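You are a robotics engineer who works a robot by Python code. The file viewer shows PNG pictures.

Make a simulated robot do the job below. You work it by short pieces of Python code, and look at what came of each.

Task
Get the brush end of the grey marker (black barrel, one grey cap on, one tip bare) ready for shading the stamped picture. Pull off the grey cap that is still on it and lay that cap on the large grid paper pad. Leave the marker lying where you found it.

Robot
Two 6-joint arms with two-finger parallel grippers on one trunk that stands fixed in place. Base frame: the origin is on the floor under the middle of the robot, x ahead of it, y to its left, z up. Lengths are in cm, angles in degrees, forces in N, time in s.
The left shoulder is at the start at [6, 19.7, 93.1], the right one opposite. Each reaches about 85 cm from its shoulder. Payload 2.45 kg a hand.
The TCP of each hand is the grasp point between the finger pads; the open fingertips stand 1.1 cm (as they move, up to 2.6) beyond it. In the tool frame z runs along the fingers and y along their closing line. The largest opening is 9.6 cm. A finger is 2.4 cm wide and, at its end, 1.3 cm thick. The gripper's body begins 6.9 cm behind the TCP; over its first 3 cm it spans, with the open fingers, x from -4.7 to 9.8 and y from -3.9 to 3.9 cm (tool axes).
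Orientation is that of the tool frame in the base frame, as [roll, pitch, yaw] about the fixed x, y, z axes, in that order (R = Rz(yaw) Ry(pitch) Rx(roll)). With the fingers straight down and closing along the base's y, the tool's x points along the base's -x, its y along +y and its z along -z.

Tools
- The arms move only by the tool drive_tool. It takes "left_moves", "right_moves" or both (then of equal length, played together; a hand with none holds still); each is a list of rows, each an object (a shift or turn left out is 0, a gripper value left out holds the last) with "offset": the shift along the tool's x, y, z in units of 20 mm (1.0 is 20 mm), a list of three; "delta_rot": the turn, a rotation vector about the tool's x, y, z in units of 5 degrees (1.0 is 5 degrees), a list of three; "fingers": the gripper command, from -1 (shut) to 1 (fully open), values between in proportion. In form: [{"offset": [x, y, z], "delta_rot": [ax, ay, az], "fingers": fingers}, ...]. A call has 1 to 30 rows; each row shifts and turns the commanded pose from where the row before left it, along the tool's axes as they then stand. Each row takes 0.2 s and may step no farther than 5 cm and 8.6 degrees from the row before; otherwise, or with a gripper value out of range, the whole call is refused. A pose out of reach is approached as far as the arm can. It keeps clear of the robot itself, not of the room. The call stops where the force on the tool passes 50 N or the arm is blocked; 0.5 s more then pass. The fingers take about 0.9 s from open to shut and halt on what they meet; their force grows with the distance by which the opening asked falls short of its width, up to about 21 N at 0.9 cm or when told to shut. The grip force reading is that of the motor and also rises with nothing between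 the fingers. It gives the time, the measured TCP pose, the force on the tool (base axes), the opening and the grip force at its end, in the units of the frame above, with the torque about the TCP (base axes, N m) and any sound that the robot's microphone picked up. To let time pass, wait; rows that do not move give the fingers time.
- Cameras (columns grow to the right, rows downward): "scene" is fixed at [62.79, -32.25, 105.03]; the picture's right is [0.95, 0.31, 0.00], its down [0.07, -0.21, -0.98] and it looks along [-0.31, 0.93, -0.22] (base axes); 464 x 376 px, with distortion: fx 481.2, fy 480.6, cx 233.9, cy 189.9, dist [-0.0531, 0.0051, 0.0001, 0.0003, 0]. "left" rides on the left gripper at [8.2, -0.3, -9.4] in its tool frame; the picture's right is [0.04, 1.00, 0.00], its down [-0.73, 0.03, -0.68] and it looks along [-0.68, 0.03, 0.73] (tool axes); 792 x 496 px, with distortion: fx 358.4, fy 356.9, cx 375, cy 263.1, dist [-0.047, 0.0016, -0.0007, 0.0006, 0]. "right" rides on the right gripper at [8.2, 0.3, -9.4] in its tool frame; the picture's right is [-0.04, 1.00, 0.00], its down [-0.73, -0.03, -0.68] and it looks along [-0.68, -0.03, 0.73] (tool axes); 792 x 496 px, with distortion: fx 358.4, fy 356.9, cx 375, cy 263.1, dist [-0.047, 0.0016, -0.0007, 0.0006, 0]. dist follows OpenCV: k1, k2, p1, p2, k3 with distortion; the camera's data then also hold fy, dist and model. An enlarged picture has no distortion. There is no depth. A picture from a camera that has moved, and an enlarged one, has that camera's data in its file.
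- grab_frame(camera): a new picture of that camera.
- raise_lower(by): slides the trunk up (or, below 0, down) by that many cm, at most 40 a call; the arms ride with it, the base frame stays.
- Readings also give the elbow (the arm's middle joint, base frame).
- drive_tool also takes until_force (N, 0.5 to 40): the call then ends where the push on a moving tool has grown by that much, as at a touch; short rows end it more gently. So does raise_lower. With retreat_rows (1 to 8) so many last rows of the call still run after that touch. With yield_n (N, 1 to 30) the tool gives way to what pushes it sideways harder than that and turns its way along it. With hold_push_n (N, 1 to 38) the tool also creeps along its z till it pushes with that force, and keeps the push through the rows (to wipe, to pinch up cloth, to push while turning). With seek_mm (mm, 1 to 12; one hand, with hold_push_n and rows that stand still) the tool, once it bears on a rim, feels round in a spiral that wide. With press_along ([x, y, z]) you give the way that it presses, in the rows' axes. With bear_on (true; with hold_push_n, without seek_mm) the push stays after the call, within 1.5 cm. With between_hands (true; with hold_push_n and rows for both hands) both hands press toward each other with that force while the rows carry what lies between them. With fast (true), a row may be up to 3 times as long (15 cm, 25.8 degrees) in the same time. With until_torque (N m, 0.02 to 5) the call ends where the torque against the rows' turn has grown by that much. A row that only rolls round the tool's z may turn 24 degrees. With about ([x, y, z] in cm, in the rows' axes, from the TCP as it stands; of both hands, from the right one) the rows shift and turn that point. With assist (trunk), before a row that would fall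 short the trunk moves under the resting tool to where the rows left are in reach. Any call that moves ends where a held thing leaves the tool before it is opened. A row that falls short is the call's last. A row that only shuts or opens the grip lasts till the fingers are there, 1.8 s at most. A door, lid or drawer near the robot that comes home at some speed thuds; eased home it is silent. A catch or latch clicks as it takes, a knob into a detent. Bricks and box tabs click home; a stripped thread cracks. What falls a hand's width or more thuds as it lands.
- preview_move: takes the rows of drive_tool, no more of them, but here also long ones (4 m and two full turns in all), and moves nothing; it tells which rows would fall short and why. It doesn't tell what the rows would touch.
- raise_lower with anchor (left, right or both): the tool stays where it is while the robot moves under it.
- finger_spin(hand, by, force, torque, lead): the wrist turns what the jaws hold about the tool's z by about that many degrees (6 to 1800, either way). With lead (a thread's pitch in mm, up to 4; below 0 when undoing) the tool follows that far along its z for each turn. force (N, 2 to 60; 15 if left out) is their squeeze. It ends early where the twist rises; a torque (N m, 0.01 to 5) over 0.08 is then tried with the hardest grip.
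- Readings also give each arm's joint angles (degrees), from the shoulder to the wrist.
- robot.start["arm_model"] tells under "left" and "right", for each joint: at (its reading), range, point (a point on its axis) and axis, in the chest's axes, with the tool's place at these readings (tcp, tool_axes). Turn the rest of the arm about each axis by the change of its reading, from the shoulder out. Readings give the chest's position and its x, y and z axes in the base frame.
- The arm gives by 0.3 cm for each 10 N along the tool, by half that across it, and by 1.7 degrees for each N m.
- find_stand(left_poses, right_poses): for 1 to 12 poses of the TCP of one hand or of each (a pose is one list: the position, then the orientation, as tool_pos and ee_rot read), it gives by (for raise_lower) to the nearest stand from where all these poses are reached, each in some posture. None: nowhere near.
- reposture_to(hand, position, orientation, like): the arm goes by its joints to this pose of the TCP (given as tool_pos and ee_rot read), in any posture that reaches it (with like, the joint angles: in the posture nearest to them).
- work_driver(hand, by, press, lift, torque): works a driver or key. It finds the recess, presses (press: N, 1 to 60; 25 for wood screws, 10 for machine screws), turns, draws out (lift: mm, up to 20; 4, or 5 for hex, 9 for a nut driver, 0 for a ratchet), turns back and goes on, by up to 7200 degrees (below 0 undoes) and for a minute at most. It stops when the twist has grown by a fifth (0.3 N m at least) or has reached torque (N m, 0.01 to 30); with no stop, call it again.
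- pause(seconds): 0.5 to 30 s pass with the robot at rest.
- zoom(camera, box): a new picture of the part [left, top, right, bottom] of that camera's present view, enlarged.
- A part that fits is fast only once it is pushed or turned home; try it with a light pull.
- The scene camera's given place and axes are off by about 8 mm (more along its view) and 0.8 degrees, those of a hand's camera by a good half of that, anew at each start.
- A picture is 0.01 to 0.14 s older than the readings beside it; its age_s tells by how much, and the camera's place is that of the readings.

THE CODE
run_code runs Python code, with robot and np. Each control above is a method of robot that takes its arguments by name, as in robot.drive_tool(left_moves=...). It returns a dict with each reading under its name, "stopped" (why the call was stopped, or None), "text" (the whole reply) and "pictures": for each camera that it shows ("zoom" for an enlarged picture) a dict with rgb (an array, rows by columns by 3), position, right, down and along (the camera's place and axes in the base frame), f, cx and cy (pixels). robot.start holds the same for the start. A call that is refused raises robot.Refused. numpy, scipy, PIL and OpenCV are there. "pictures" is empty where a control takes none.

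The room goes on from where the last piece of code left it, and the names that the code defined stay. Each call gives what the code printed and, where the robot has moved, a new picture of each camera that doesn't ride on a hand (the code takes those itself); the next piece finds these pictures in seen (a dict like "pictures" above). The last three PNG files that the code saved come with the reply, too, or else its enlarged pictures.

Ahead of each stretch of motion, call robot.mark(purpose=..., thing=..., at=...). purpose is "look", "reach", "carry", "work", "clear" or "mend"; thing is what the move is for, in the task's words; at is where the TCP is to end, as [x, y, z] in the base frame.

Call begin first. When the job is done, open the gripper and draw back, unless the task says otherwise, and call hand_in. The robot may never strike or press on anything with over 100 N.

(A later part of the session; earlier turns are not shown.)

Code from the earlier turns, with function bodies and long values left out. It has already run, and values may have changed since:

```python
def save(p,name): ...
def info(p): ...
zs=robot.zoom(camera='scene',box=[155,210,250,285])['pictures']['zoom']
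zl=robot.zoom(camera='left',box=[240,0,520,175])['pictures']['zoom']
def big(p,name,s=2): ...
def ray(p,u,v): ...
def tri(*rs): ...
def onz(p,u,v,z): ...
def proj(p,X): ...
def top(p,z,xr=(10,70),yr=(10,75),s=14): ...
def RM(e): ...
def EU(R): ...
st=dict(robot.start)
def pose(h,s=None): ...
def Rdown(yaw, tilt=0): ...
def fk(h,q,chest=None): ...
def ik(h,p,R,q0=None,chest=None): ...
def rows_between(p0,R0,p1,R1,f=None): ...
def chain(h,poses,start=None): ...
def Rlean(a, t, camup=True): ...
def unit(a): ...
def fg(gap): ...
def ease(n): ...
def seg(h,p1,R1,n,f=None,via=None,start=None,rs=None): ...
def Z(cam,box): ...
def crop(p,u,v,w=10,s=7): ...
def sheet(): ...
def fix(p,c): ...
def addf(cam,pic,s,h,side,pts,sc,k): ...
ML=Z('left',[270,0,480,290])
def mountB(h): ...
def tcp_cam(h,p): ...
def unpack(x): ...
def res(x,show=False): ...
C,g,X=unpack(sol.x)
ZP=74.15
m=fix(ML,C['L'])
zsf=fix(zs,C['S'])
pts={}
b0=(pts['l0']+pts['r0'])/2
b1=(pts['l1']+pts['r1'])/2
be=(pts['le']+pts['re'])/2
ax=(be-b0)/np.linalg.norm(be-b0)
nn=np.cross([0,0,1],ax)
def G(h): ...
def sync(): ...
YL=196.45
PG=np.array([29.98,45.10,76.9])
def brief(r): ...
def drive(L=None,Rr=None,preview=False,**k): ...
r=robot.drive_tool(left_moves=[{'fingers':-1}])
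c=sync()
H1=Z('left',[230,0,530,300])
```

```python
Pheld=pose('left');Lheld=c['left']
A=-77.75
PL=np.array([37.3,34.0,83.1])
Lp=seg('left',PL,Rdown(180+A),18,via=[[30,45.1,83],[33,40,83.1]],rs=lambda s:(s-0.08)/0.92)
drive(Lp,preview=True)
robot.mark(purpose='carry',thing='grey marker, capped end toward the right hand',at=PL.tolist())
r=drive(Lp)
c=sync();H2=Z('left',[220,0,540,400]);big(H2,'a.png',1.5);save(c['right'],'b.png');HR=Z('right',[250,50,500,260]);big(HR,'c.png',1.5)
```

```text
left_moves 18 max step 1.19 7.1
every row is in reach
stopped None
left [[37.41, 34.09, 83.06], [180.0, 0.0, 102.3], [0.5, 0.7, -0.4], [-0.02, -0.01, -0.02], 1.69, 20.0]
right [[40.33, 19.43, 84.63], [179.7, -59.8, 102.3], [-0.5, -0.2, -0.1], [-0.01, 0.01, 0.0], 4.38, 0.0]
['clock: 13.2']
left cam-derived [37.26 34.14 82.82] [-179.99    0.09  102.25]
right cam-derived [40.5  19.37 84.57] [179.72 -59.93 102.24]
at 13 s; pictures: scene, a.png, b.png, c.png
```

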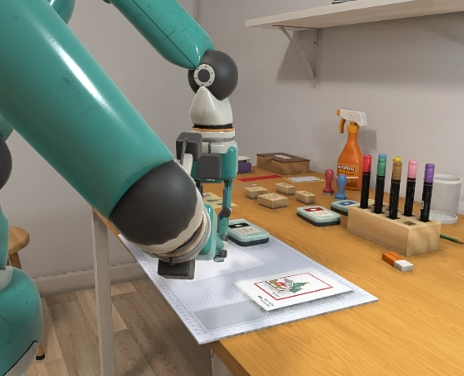

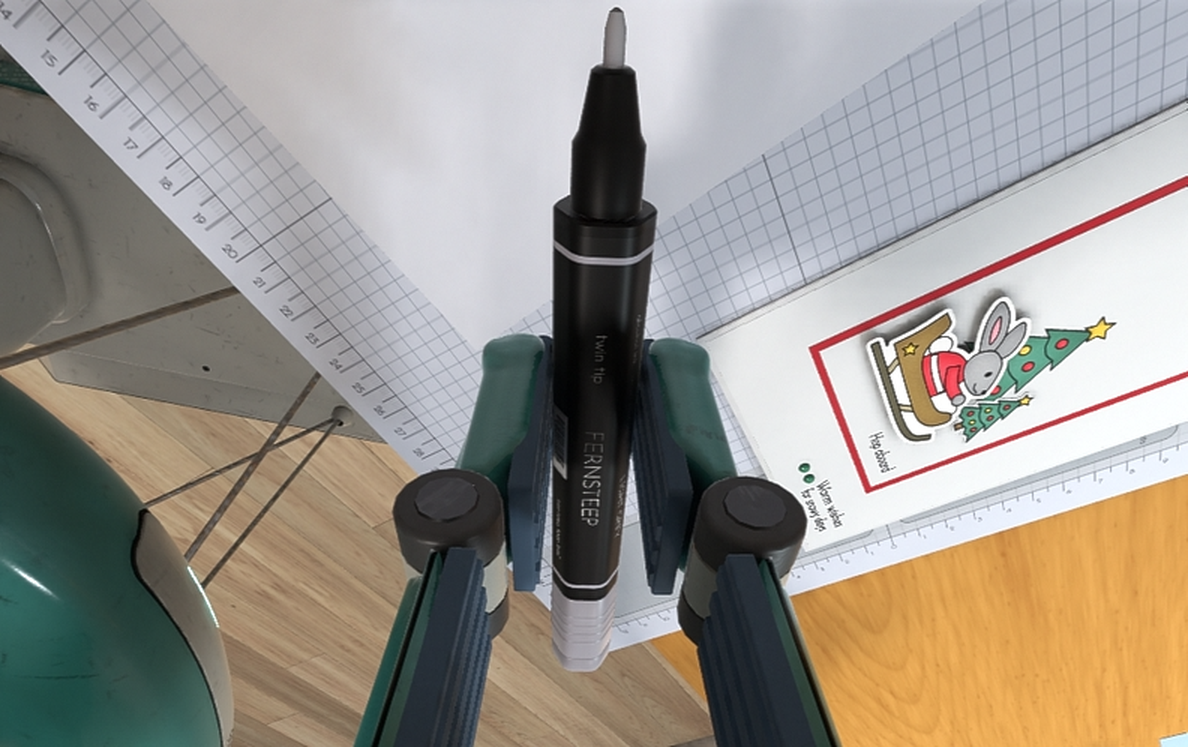

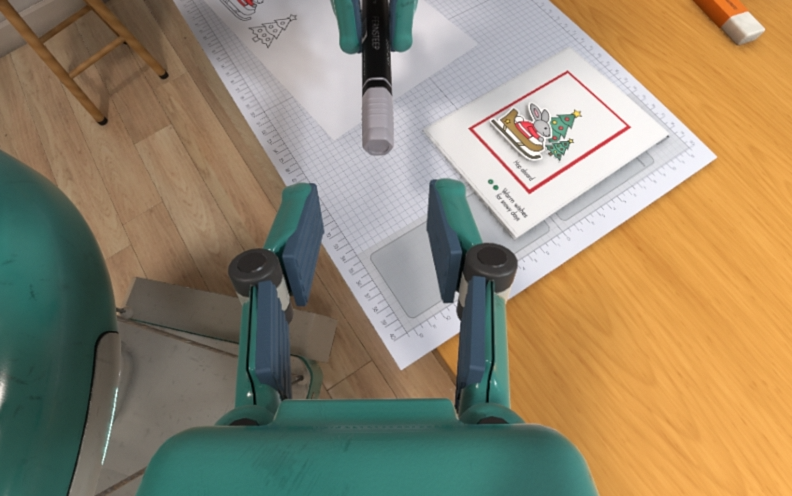

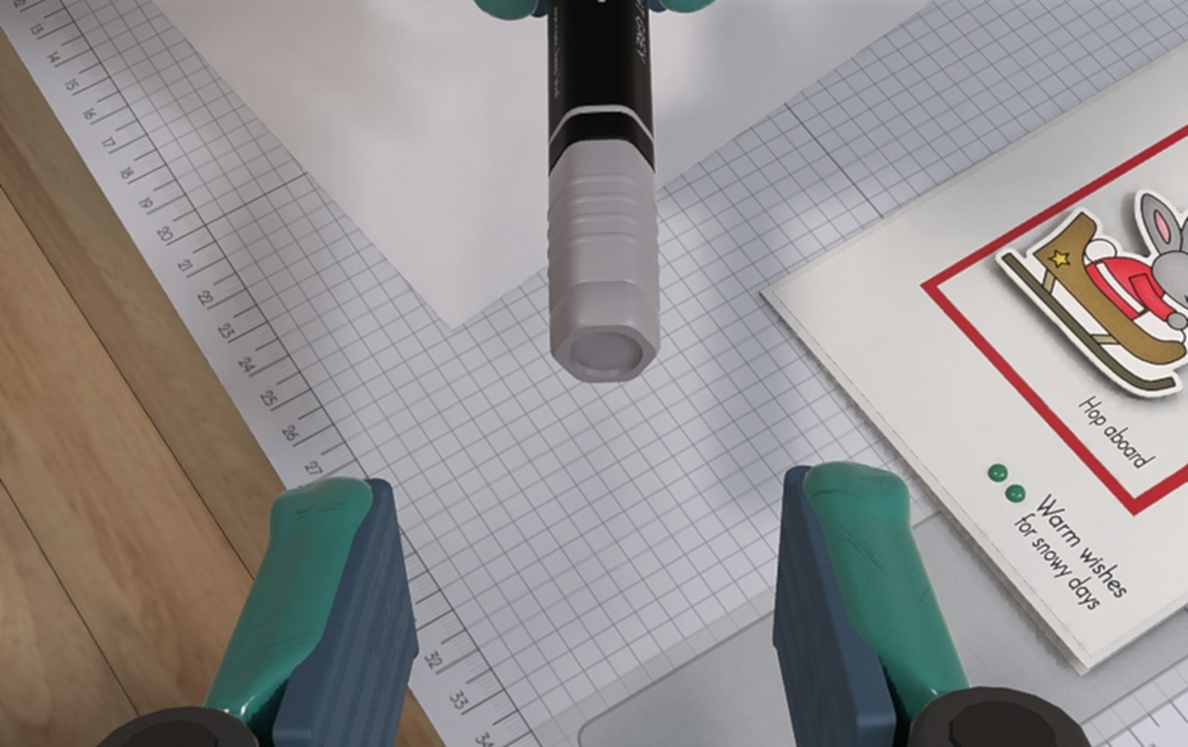

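```python
hl=fix(H2,C['L']);hr=fix(HR,C['R'])
def rr(p,u,v,s=1.5): return ray(p,(u+.5)/s-.5,(v+.5)/s-.5)
print('joint top',tri(rr(hl,584,600),rr(hr,601,139)))
print('ring top',tri(rr(hl,584,587),rr(hr,601,108)))
print('end top',tri(rr(hl,581,671),rr(hr,604,322)))
Pl,Rl=tcp_cam('left',c['left'])
print('pred joint',Pl+Rl@[-5.25,0,2.08],'end',Pl+Rl@[-8.45,0,2.08])
for n,(u,v) in dict(jl=(550,175),jr=(655,172),e=(605,353)).items():
    o,d=rr(hr,u,v);print(n,o+d*(80.75-o[2])/d[2])
for n,(u,v) in dict(jl=(553,583),jr=(617,585),b0l=(554,205),b0r=(657,208),tip=(616,9)).items():
    o,d=rr(hl,u,v);x=o+d*(80.75-o[2])/d[2];print(n,x,Rl.T@(x-Pl))
```

```text
joint top (array([38.47, 29.15, 81.54]), [0.13, 0.13])
ring top (array([38.35, 29.68, 81.58]), [0.15, 0.15])
end top (array([39.15, 26.04, 81.5 ]), [0.11, 0.11])
pred joint [38.38 29.   80.75] end [39.06 25.88 80.76]
jl [37.78 29.11 80.75]
jr [39.38 29.44 80.75]
e [39.25 26.08 80.75]
jl [37.66 28.61 80.75] [-5.48 -0.79  2.08]
jr [39.25 28.93 80.75] [-5.5   0.83  2.08]
b0l [35.68 37.61 80.75] [ 3.74 -0.81  2.07]
b0r [37.25 37.97 80.75] [3.75 0.8  2.07]
tip [35.93 40.21 80.75] [ 6.22 -0.02  2.06]
at 13 s; pictures: none, as the robot has not moved
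```

```python
Pr,Rr_=tcp_cam('right',c['right'])
tgt=np.array([38.58,29.27,80.78])+2.8*unit(A)+[0,0,1.5]
P1=pose('right')[0]+(tgt-Pr);RR=Rlean(A,60);print(tgt,P1)
Rp=seg('right',P1,RR,8,via=[P1+3*unit(A)])
drive(None,Rp,preview=True)
robot.mark(purpose='reach',thing='grey cap on the marker',at=P1.round(2).tolist())
r=drive(None,Rp)
c=sync();HR2=Z('right',[230,110,520,340]);big(HR2,'a.png',1.5);H3=Z('left',[260,260,490,440]);big(H3,'b.png',1.5)
```

```text
[39.17 26.53 82.28] [39.09 26.56 82.31]
right_moves 8 max step 1.22 0.05
every row is in reach
stopped None
left [[37.42, 34.0, 82.96], [180.0, 0.1, 102.5], [0.7, 0.2, -0.5], [-0.03, -0.01, 0.01], 1.69, 20.3]
right [[39.09, 26.52, 82.45], [-179.9, -60.3, 102.0], [0.2, -0.5, 0.2], [-0.01, -0.01, -0.01], 4.38, 0.1]
['clock: 15.2']
left cam-derived [37.32 34.05 83.01] [179.92   0.15 102.42]
right cam-derived [39.08 26.61 82.17] [-179.9   -60.39  102.06]
at 15 s; pictures: scene, a.png, b.png
```

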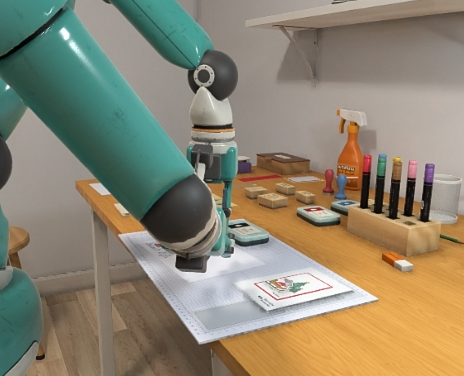

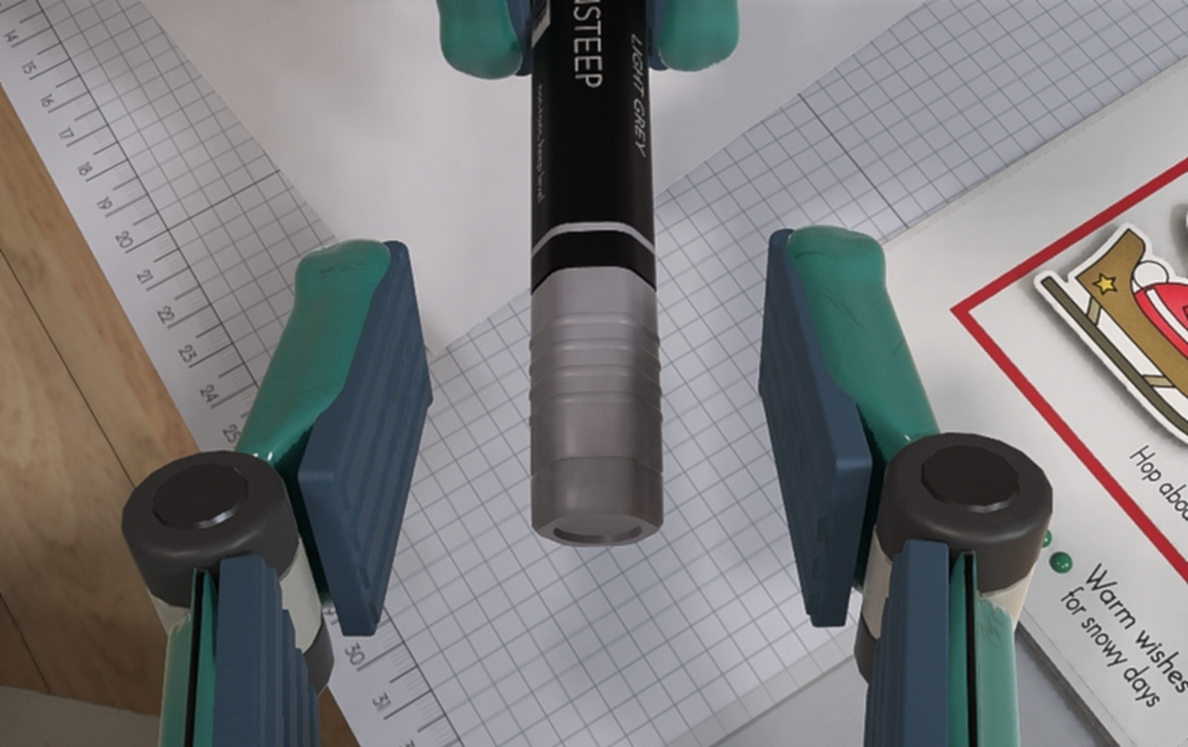

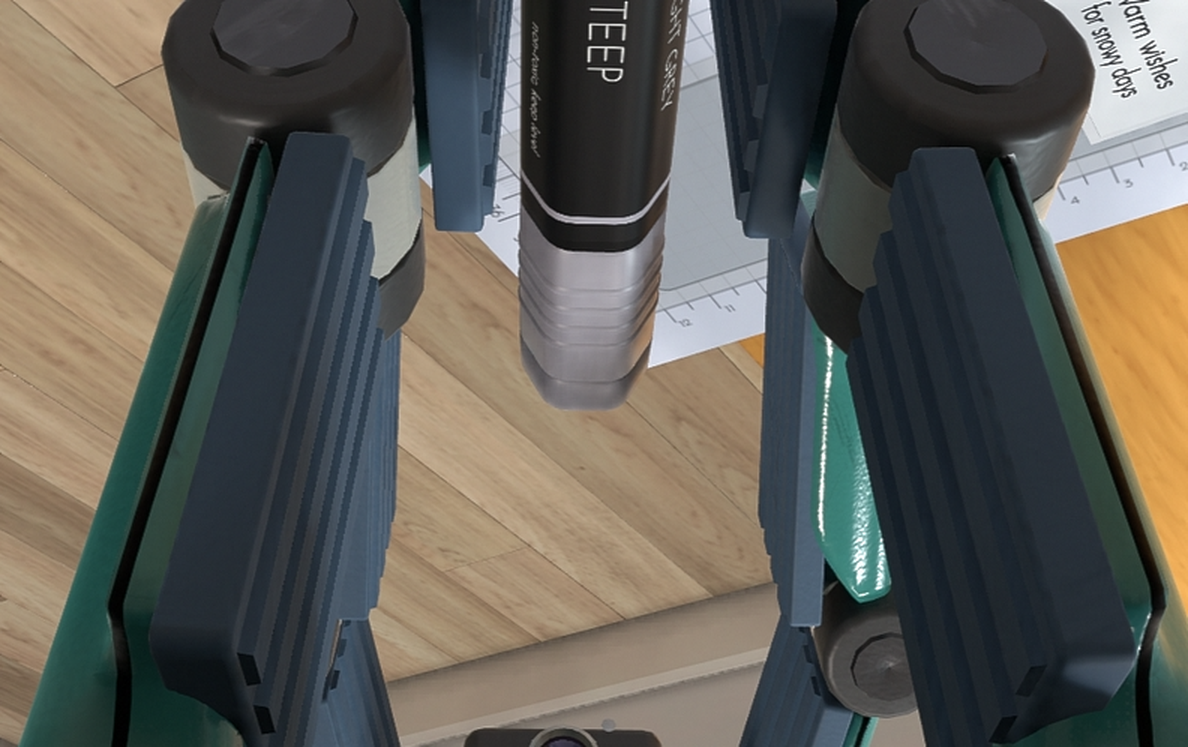

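```python
hr2=fix(HR2,C['R']);Pr,Rr_=tcp_cam('right',c['right'])
for z in (80.75,80.95,81.15):
    out={}
    for n,(u,v) in dict(jl=(532,292),jr=(657,290),e=(597,527)).items():
        o,d=rr(hr2,u,v);out[n]=o+d*(z-o[2])/d[2]
    j=(out['jl']+out['jr'])/2
    print(z,np.linalg.norm(out['jl']-out['jr']),np.linalg.norm(j-out['e']),j,Rr_.T@(j-Pr),Rr_.T@(out['e']-Pr))
print('low corner',Pr+Rr_@[-1.17,0,2.45])
print('joint top by two right views',tri(rr(hr2,594,267),rr(hr,601,139)))
```

```text
80.75 1.6343712537316168 3.209127352195874 [38.55 29.19 80.75] [0.07 0.03 2.99] [-1.52  0.02  0.2 ]
80.95 1.6100036265499367 3.1612809288582726 [38.58 29.09 80.95] [0.19 0.04 2.8 ] [-1.37  0.03  0.05]
81.15 1.5856359993682576 3.1134345055206785 [38.61 28.99 81.15] [0.31 0.04 2.61] [-1.23  0.03 -0.1 ]
low corner [38.75 28.13 79.94]
joint top by two right views (array([38.63, 29.01, 81.73]), [0.01, 0.01])
at 15 s; pictures: none, as the robot has not moved
```

```python
P,R=pose('right');P1=P+0.12*unit(A)+[0,0,0.15]
r=drive(None,[(P1,R,fg(3.2)),(P1,R,fg(2.4)),(P1,R,-1)])
c=sync();HR3=Z('right',[230,110,520,340]);big(HR3,'a.png',1.5)
```

```text
stopped None
left [[37.41, 33.99, 82.97], [180.0, 0.2, 102.5], [-1.1, 0.3, -0.8], [-0.02, 0.03, -0.01], 1.69, 20.3]
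right [[38.93, 26.47, 82.61], [-179.9, -60.3, 102.0], [-0.1, -0.3, -0.1], [0.02, -0.03, 0.02], 1.77, 21.1]
['clock: 16.3']
left cam-derived [37.31 34.03 83.02] [179.94   0.16 102.37]
right cam-derived [39.11 26.41 82.44] [-179.91  -60.43  102.12]
at 16 s; pictures: scene, a.png
```

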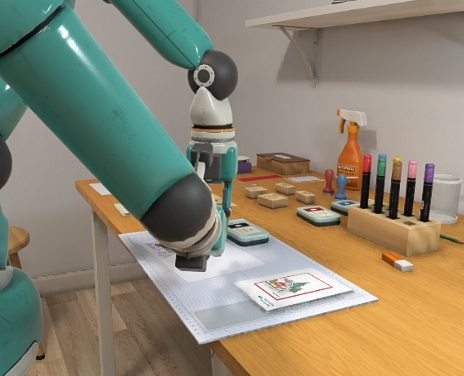

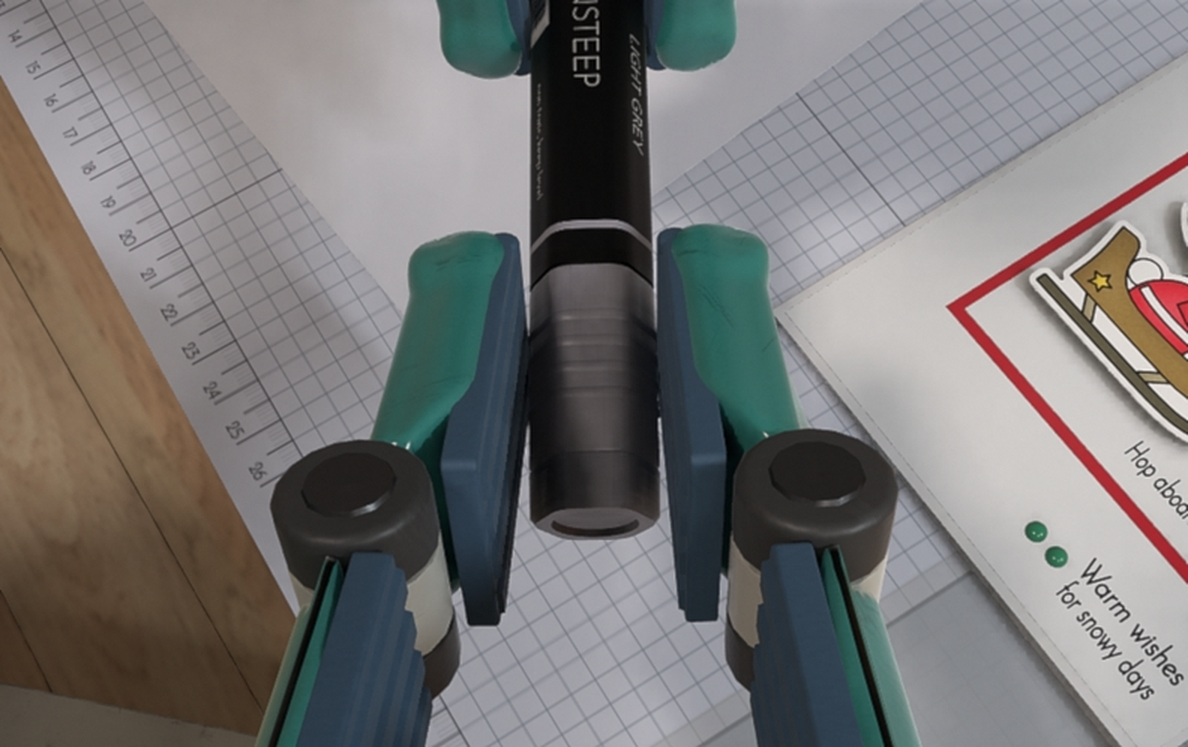

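```python
P,R=pose('left');ux=-unit(A)
robot.mark(purpose='work',thing='grey cap: pull it off the marker',at=(P+4.5*ux).round(2).tolist())
Pp0=P.copy()
r=drive([(P+ux*d,R) for d in np.cumsum([.15,.2,.2,.2,.2,.25,.25,.25,.3])])
c=sync();HR4=Z('right',[230,60,520,340]);big(HR4,'a.png',1.5);H4=Z('left',[220,0,540,400]);big(H4,'b.png',1.5)
```

```text
stopped None
left [[36.98, 35.99, 82.94], [180.0, 0.2, 102.5], [0.1, -0.3, -0.3], [0.01, -0.01, 0.0], 1.69, 19.9]
right [[38.96, 26.48, 82.58], [-179.9, -60.3, 102.0], [-0.5, -0.3, -0.9], [0.02, 0.03, -0.01], 1.77, 20.8]
['clock: 18.4', 'heard: pop']
left cam-derived [36.9  35.93 82.92] [179.98   0.14 102.42]
right cam-derived [39.13 26.42 82.42] [-179.9   -60.43  102.13]
at 18 s; pictures: scene, a.png, b.png
```

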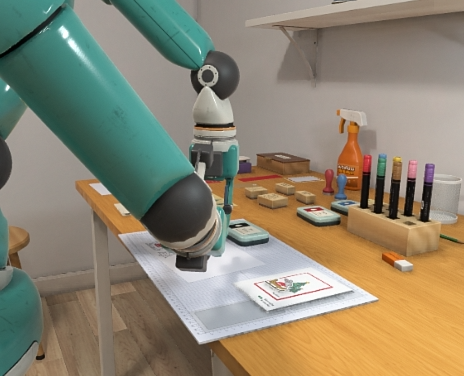

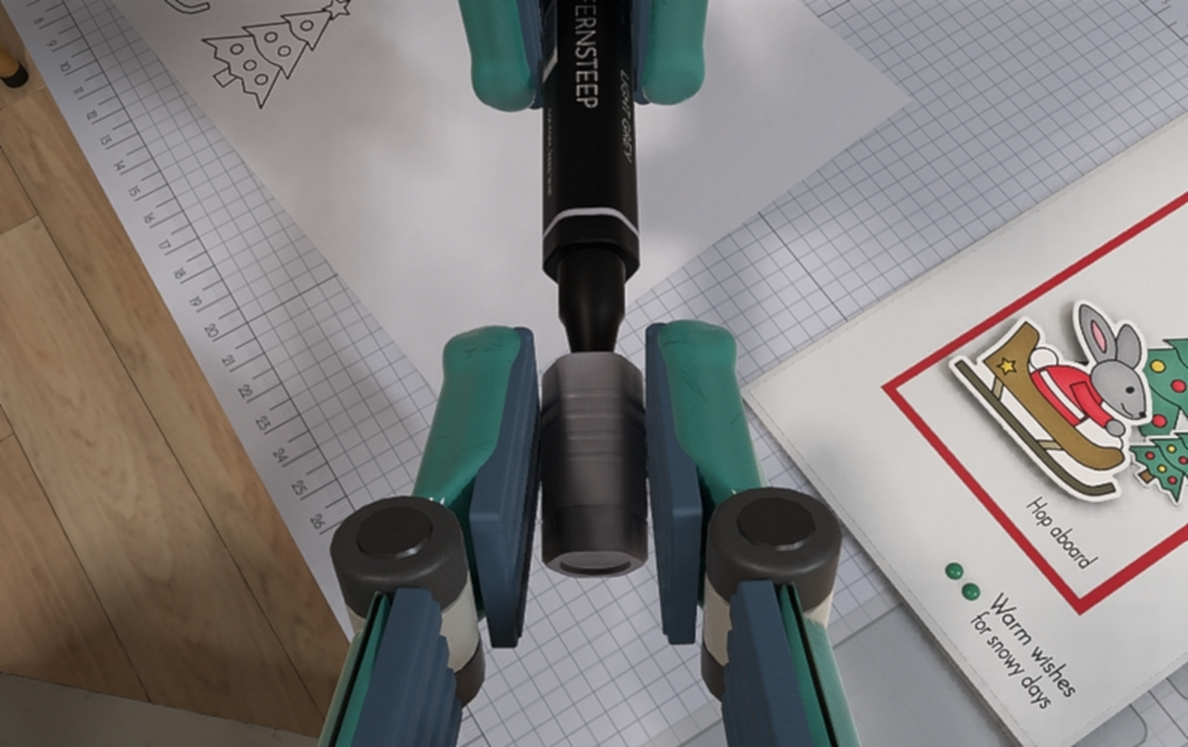

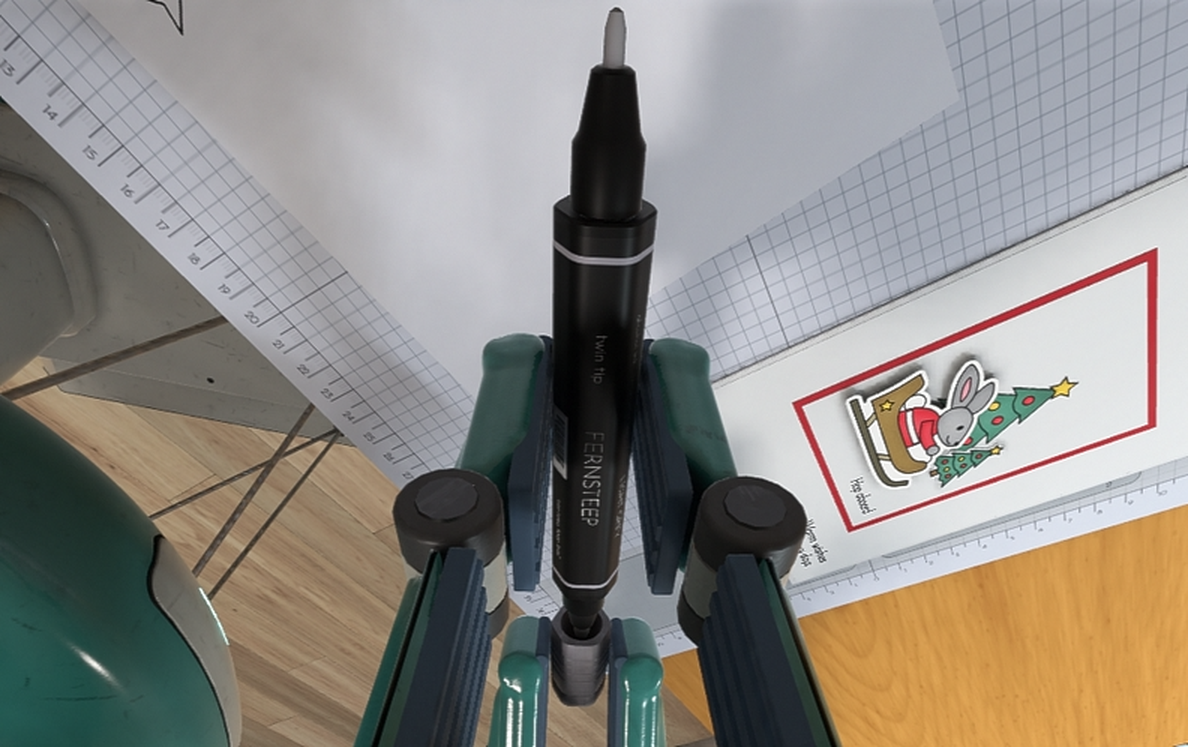

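```python
P,R=pose('left');Q,S=pose('right')
Pa=P+ux*2.6
Lh=Pheld[0]+[0,0,1.2]
Lp=[(P+ux*d,R) for d in (.7,1.6,2.6)]+seg('left',Lh,Rdown(YL+.1),17,via=[Pa+ux*3,[30.3,44.3,84]],start=(Pa,R),rs=lambda s:s/0.93)
Q1=np.array([Q[0]-.5,Q[1]+.1,Q[2]-5.0]);Q2=Q1-[0,0,1.3]
Rp=[(Q,S)]*4+seg('right',Q1,S,12)+[(Q1,S)]*4
drive(Lp,Rp,preview=True);drive(Lp+[Lp[-1]],Rp+[(Q2,S)],preview=True);print(Pheld[0],Lh,Q1,Q2)
```

```text
left_moves 20 max step 1.0 7.43
right_moves 20 max step 0.52 0.0
every row is in reach
left_moves 21 max step 1.0 7.43
right_moves 21 max step 1.3 0.0
every row is in reach
[29.96 45.1  77.06] [29.96 45.1  78.26] [38.55 26.55 77.5 ] [38.55 26.55 76.2 ]
at 18 s; pictures: scene
```

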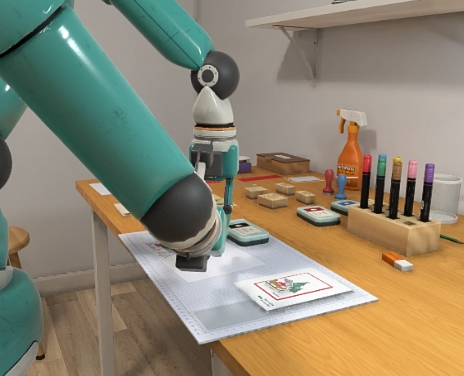

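```python
robot.mark(purpose='carry',thing='grey cap to the grid paper pad (right hand), marker back to its place (left hand)',at=[38.55,26.55,76.55])
r=drive(Lp,Rp)
c=sync();HR5=Z('right',[200,60,550,380]);big(HR5,'a.png',1.5);H5=Z('left',[220,0,540,400]);big(H5,'b.png',1.5);big(Z('scene',[140,220,280,335]),'c.png',2)
```

```text
stopped None
left [[30.05, 45.15, 78.42], [-179.9, -0.3, -163.7], [0.0, -0.4, -0.1], [0.0, -0.01, 0.04], 1.69, 20.6]
right [[38.57, 26.58, 77.53], [-179.9, -60.3, 102.0], [0.1, 0.2, 0.6], [0.0, -0.01, 0.0], 1.77, 21.2]
['clock: 22.8']
left cam-derived [30.01 45.27 78.35] [-179.96   -0.34 -163.64]
right cam-derived [38.68 26.51 77.43] [-179.74  -60.37  101.95]
at 23 s; pictures: scene, a.png, b.png, c.png
```

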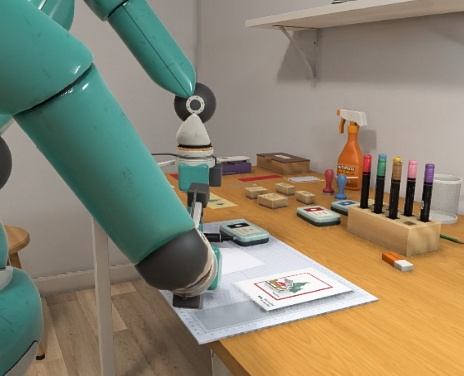

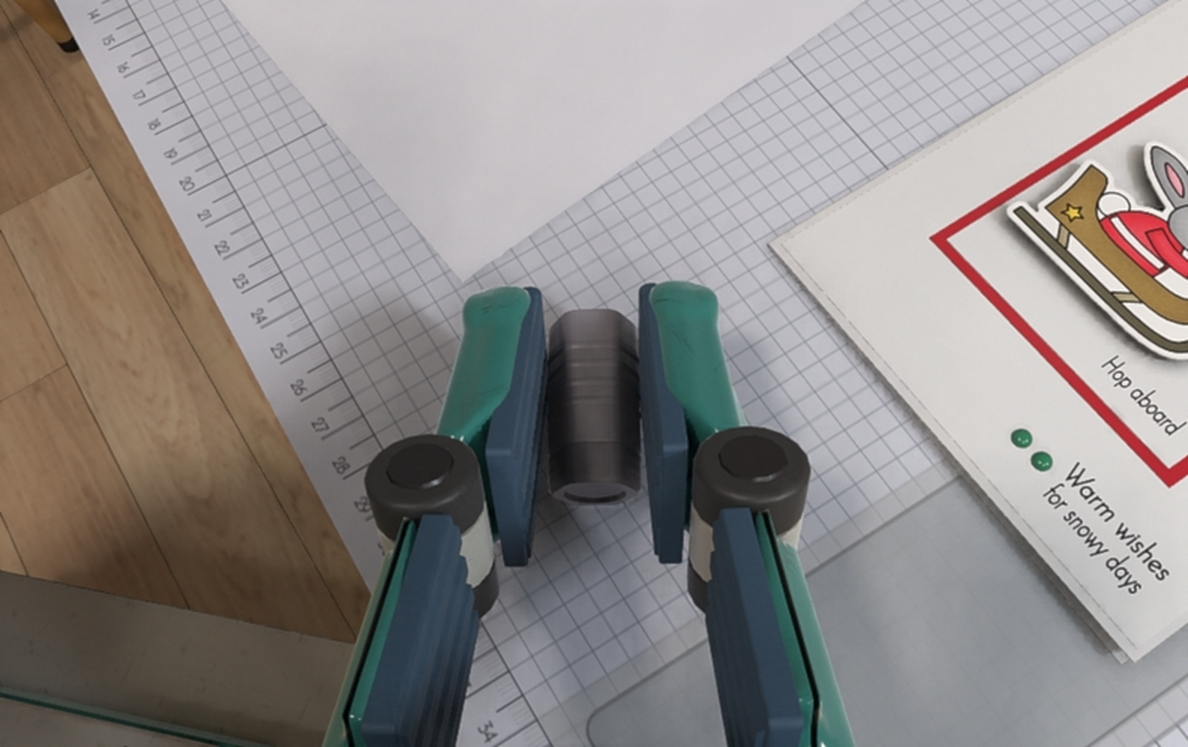

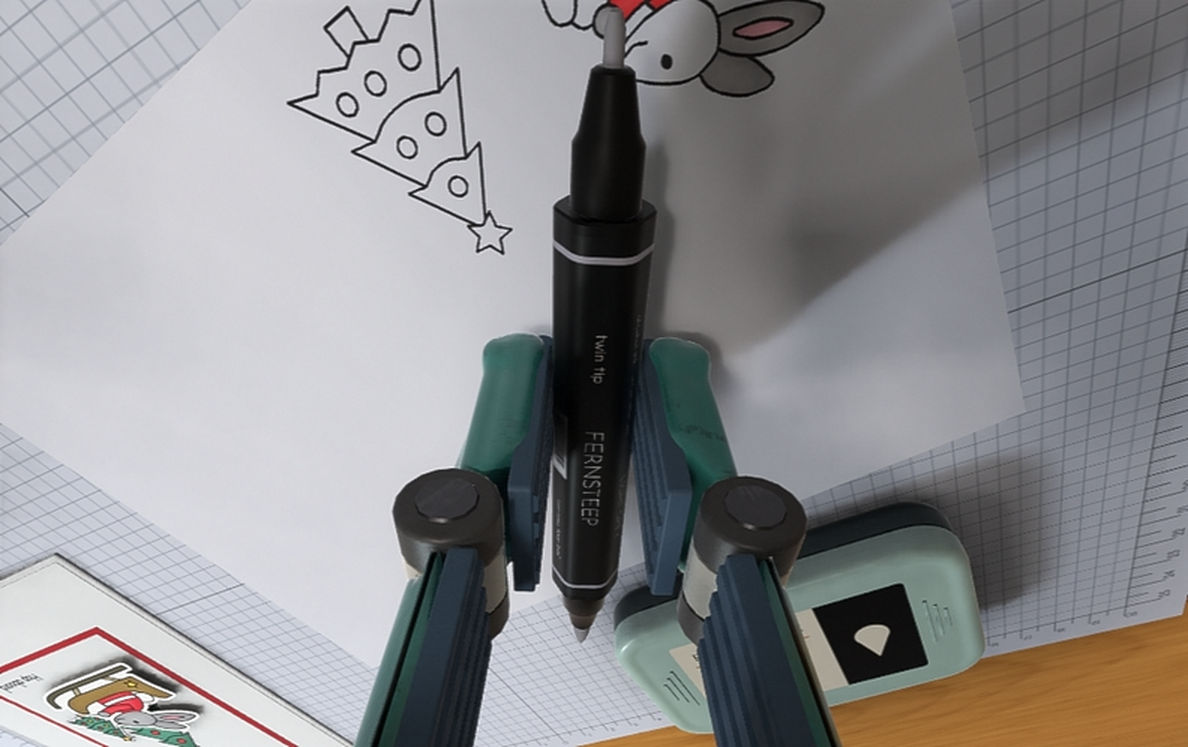

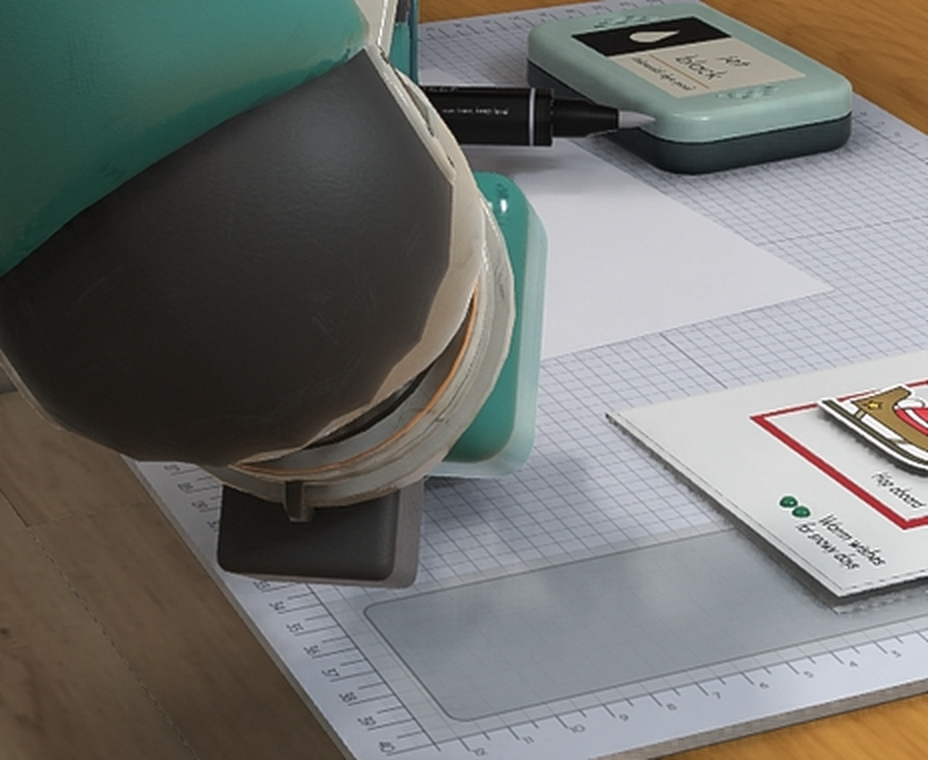

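```python
Q,S=pose('right')
robot.mark(purpose='carry',thing='grey cap onto the grid paper pad',at=[38.6,26.55,76.5])
r=drive(None,[(Q-[0,0,d],S) for d in np.cumsum([.25,.2,.15,.12,.1,.1,.1,.1,.1,.1])],until_force=2.5)
c=sync();HR6=Z('right',[230,110,520,340]);big(HR6,'a.png',1.5)
```

```text
stopped stopped in row 8 (right hand): the force on the tool changed by as much as was asked; the commanded pose now lies on the row's line, as far along as the tool got
left [[30.07, 45.15, 78.46], [-180.0, -0.3, -163.7], [-0.3, -0.4, 0.2], [-0.03, 0.0, -0.04], 1.69, 20.4]
right [[38.56, 26.6, 76.66], [-179.9, -60.3, 102.0], [0.0, 0.6, 0.6], [0.02, -0.01, -0.02], 1.77, 21.0]
['clock: 24.9', "stopped in row 8 (right hand): the force on the tool changed by as much as was asked; the commanded pose now lies on the row's line, as far along as the tool got"]
left cam-derived [30.03 45.27 78.4 ] [-180.     -0.28 -163.68]
right cam-derived [38.57 26.46 76.6 ] [-179.73  -60.45  101.96]
at 25 s; pictures: scene, a.png
```

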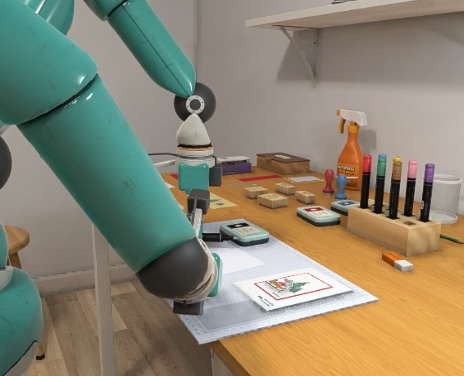

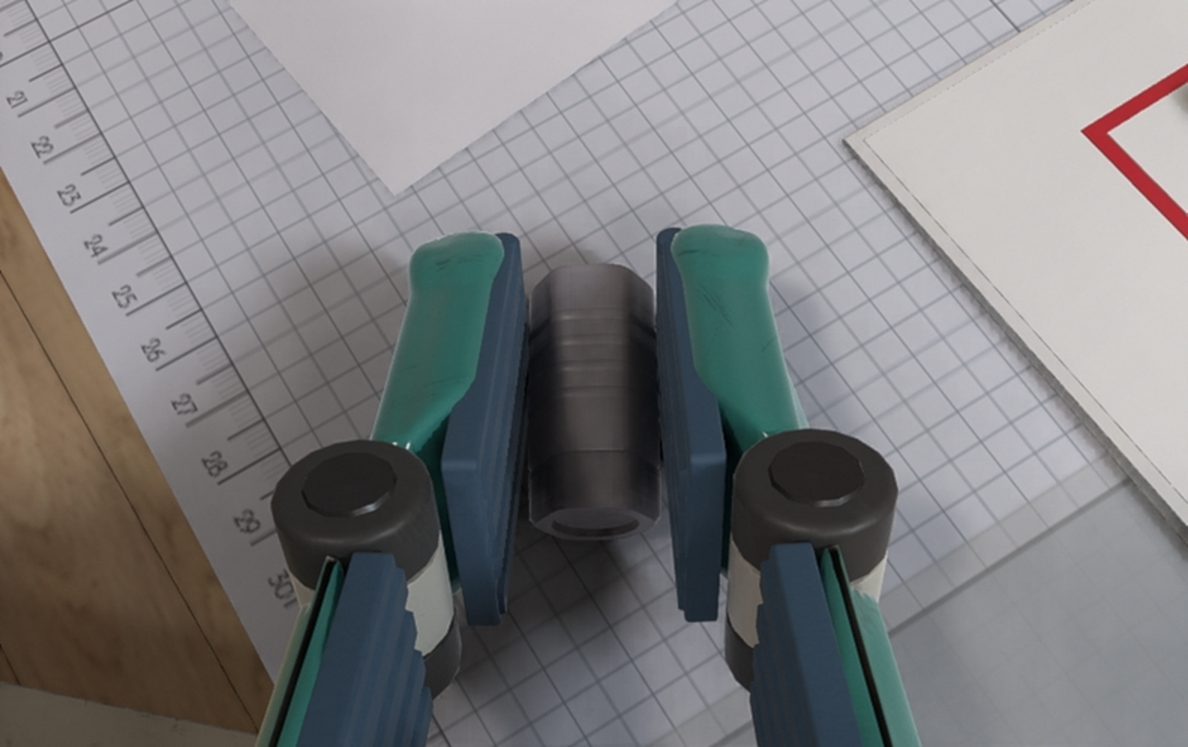

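```python
robot.mark(purpose='clear',thing='grey cap',at=pose('right')[0].round(2).tolist())
r=robot.drive_tool(right_moves=[{'fingers':fg(3.4)}]);st.update(r);brief(r)
c=sync();big(Z('right',[230,110,520,340]),'a.png',1.5)
P,R=pose('left');Pe=Pheld[0]
robot.mark(purpose='carry',thing='grey marker back where it lay',at=Pe.round(2).tolist())
ds=np.cumsum([.35,.3,.25,.15,.12,.1,.1,.1,.1,.1])
Re=Rdown(YL+.1)
r=drive([(np.r_[P[:2]+(Pe[:2]-P[:2])*min(1,d/.9),P[2]-d],Re) for d in ds],until_force=2.5)
c=sync();big(Z('left',[230,0,530,300]),'b.png',1.5)
```

```text
stopped None
left [[30.07, 45.16, 78.47], [-180.0, -0.3, -163.7], [0.3, 0.3, -0.1], [0.01, 0.02, 0.02], 1.69, 19.8]
right [[38.46, 26.5, 76.69], [-179.8, -60.3, 102.0], [-0.5, -0.6, 0.8], [-0.01, -0.02, -0.04], 3.36, 0.1]
['clock: 25.6']
left cam-derived [30.03 45.27 78.4 ] [ 180.     -0.28 -163.68]
right cam-derived [38.53 26.55 76.59] [-179.81  -60.58  102.1 ]
stopped stopped in row 9 (left hand): the force on the tool changed by as much as was asked; the commanded pose now lies on the row's line, as far along as the tool got
left [[29.92, 45.01, 77.2], [-180.0, -0.2, -163.7], [0.0, -0.6, 0.7], [0.03, -0.04, 0.0], 1.69, 19.9]
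right [[38.46, 26.5, 76.69], [-179.8, -60.3, 102.0], [-0.5, 0.5, 0.1], [0.01, 0.0, -0.01], 3.36, 0.1]
['clock: 27.8', "stopped in row 9 (left hand): the force on the tool changed by as much as was asked; the commanded pose now lies on the row's line, as far along as the tool got"]
left cam-derived [30.02 44.95 77.07] [-179.89   -0.22 -163.7 ]
right cam-derived [38.54 26.55 76.59] [-179.82  -60.57  102.1 ]
at 28 s; pictures: scene, a.png, b.png
```

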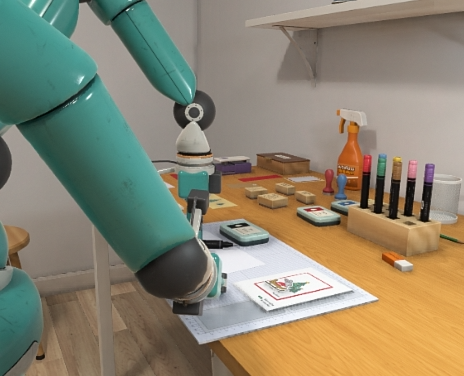

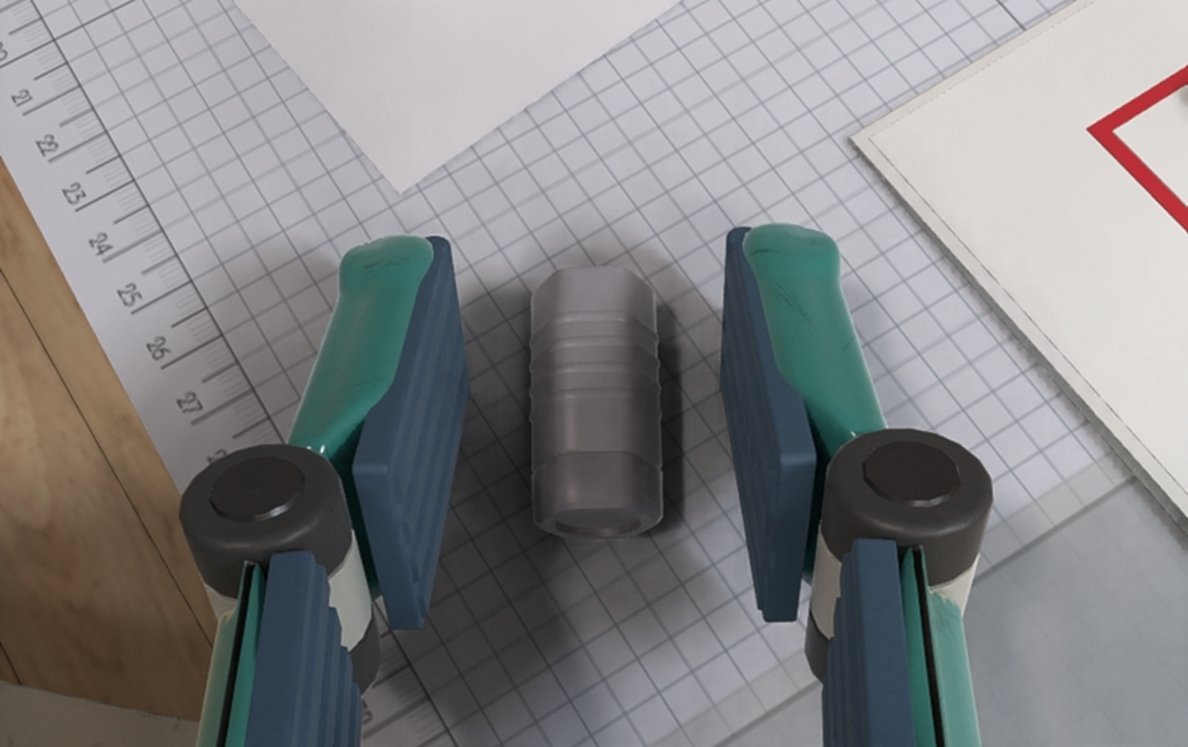

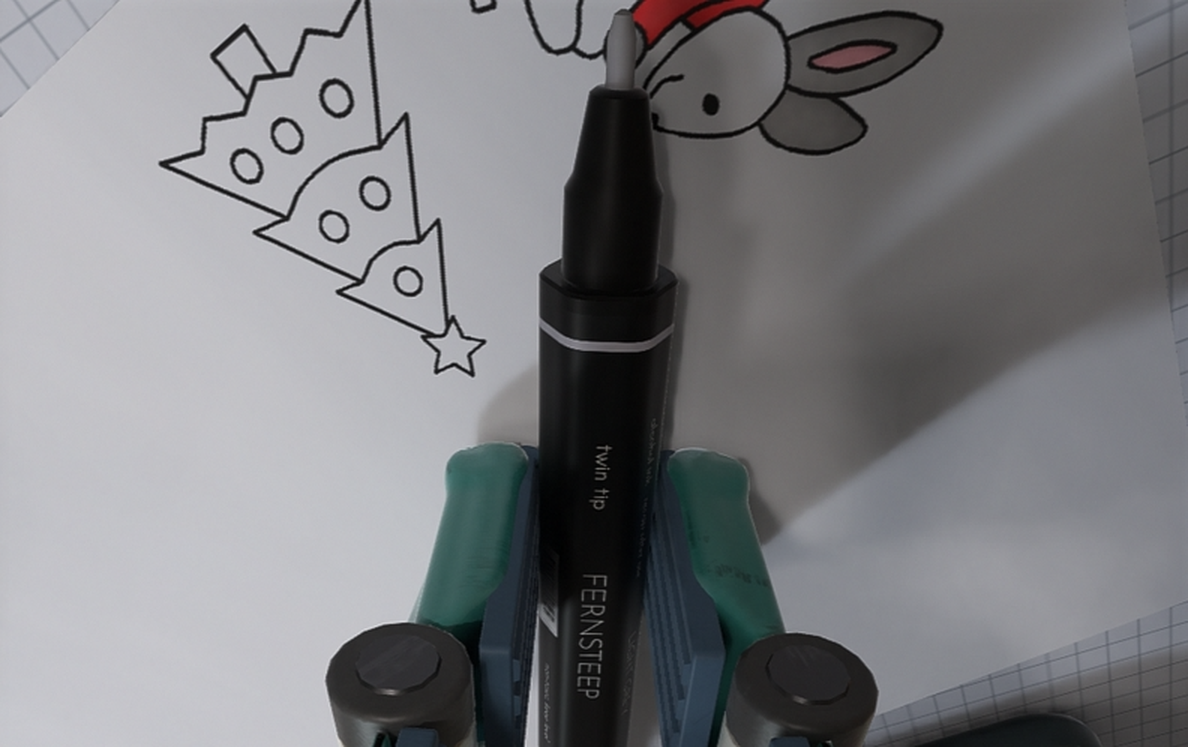

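```python
P,R=pose('left');Q,S=pose('right')
Pz=P+[0,0,13];Qz=Q+9*unit(A)+[0,0,10]
Lp=[(P,R,fg(4))]+[(p,r_,fg(4) if i<3 else 1) for i,(p,r_,_) in enumerate(seg('left',Pz,R,9))]
Rp=[(Q,S,fg(3.4))]+[(p,r_,fg(3.4) if i<3 else 1) for i,(p,r_,_) in enumerate(seg('right',Qz,S,9,via=[Q+2*unit(A)+[0,0,6]]))]
drive(Lp,Rp,preview=True)
robot.mark(purpose='clear',thing='grey marker and its cap',at=Pz.round(2).tolist())
lm=chain('left',Lp);rm=chain('right',Rp);lm[0]={'fingers':fg(4)};rm[0]={'fingers':fg(3.4)}
r=robot.drive_tool(left_moves=lm,right_moves=rm);st.update(r);brief(r)
c=sync();E1=Z('left',[180,0,600,260]);big(E1,'a.png',1.5);save(c['right'],'b.png');big(Z('scene',[115,195,385,350]),'c.png',2)
```

```text
left_moves 10 max step 1.8 0.0
right_moves 10 max step 1.89 0.0
every row is in reach
stopped None
left [[29.9, 44.99, 90.08], [-179.9, 0.1, -163.5], [0.0, 0.7, 0.5], [-0.01, 0.0, -0.01], 9.56, 0.1]
right [[40.51, 17.7, 86.58], [-179.9, -60.3, 102.0], [0.4, -0.8, -0.7], [0.01, 0.04, 0.01], 9.53, 0.0]
['clock: 30.7']
left cam-derived [29.87 45.03 90.03] [-179.98    0.04 -163.48]
right cam-derived [40.61 17.62 86.57] [-179.91  -60.47  101.97]
at 31 s; pictures: scene, a.png, b.png, c.png
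```

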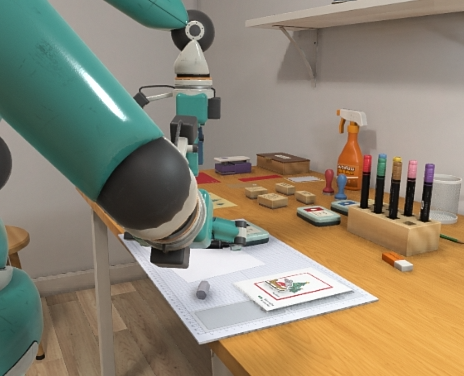

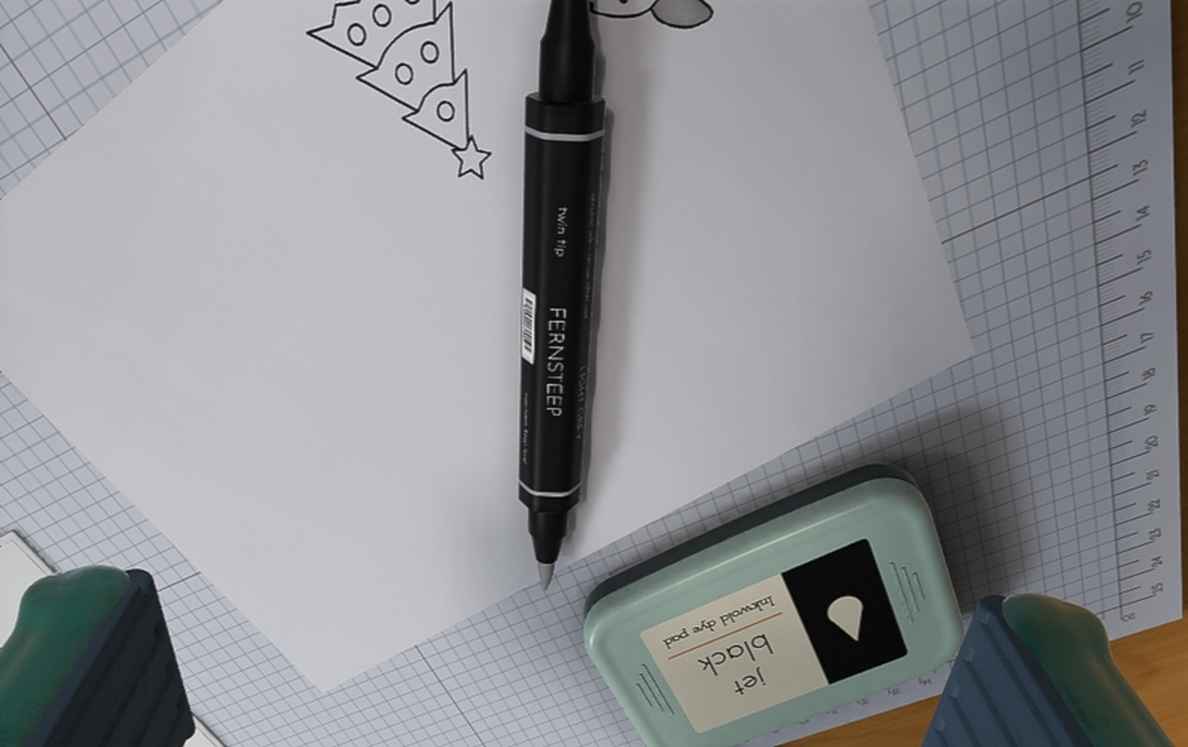

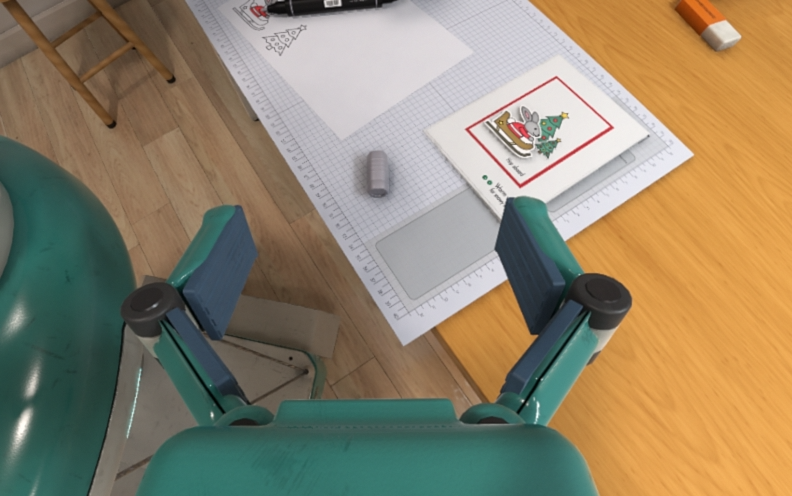

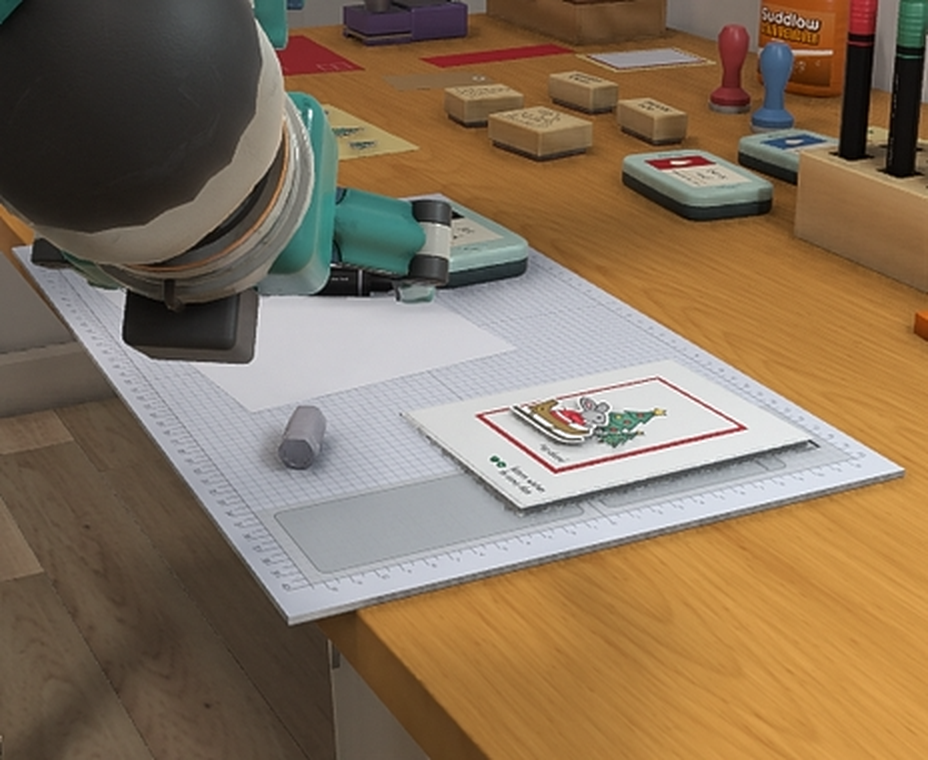

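```python
e=fix(E1,C['L'])
a_=(onz(e,526/1.5,95/1.5,74.95)+onz(e,605/1.5,99/1.5,74.95))/2;b_=(onz(e,519/1.5,497/1.5,74.95)+onz(e,580/1.5,499/1.5,74.95))/2
print(a_-b0,b_-b1,np.degrees(np.arctan2(*(b_-a_)[[1,0]])),'star',onz(e,472/1.5,159/1.5,74.15),'cap',onz(fix(c['right'],C['R']),377,173,74.9))
```

```text
[-0.04 -0.07  0.  ] [-0.08 -0.08  0.  ] 16.522384042742114 star [28.22 42.47 74.15] cap [38.4  27.61 74.9 ]
at 31 s; pictures: none, as the robot has not moved
```

Request:
hand_in()

```text
Handed in.
```

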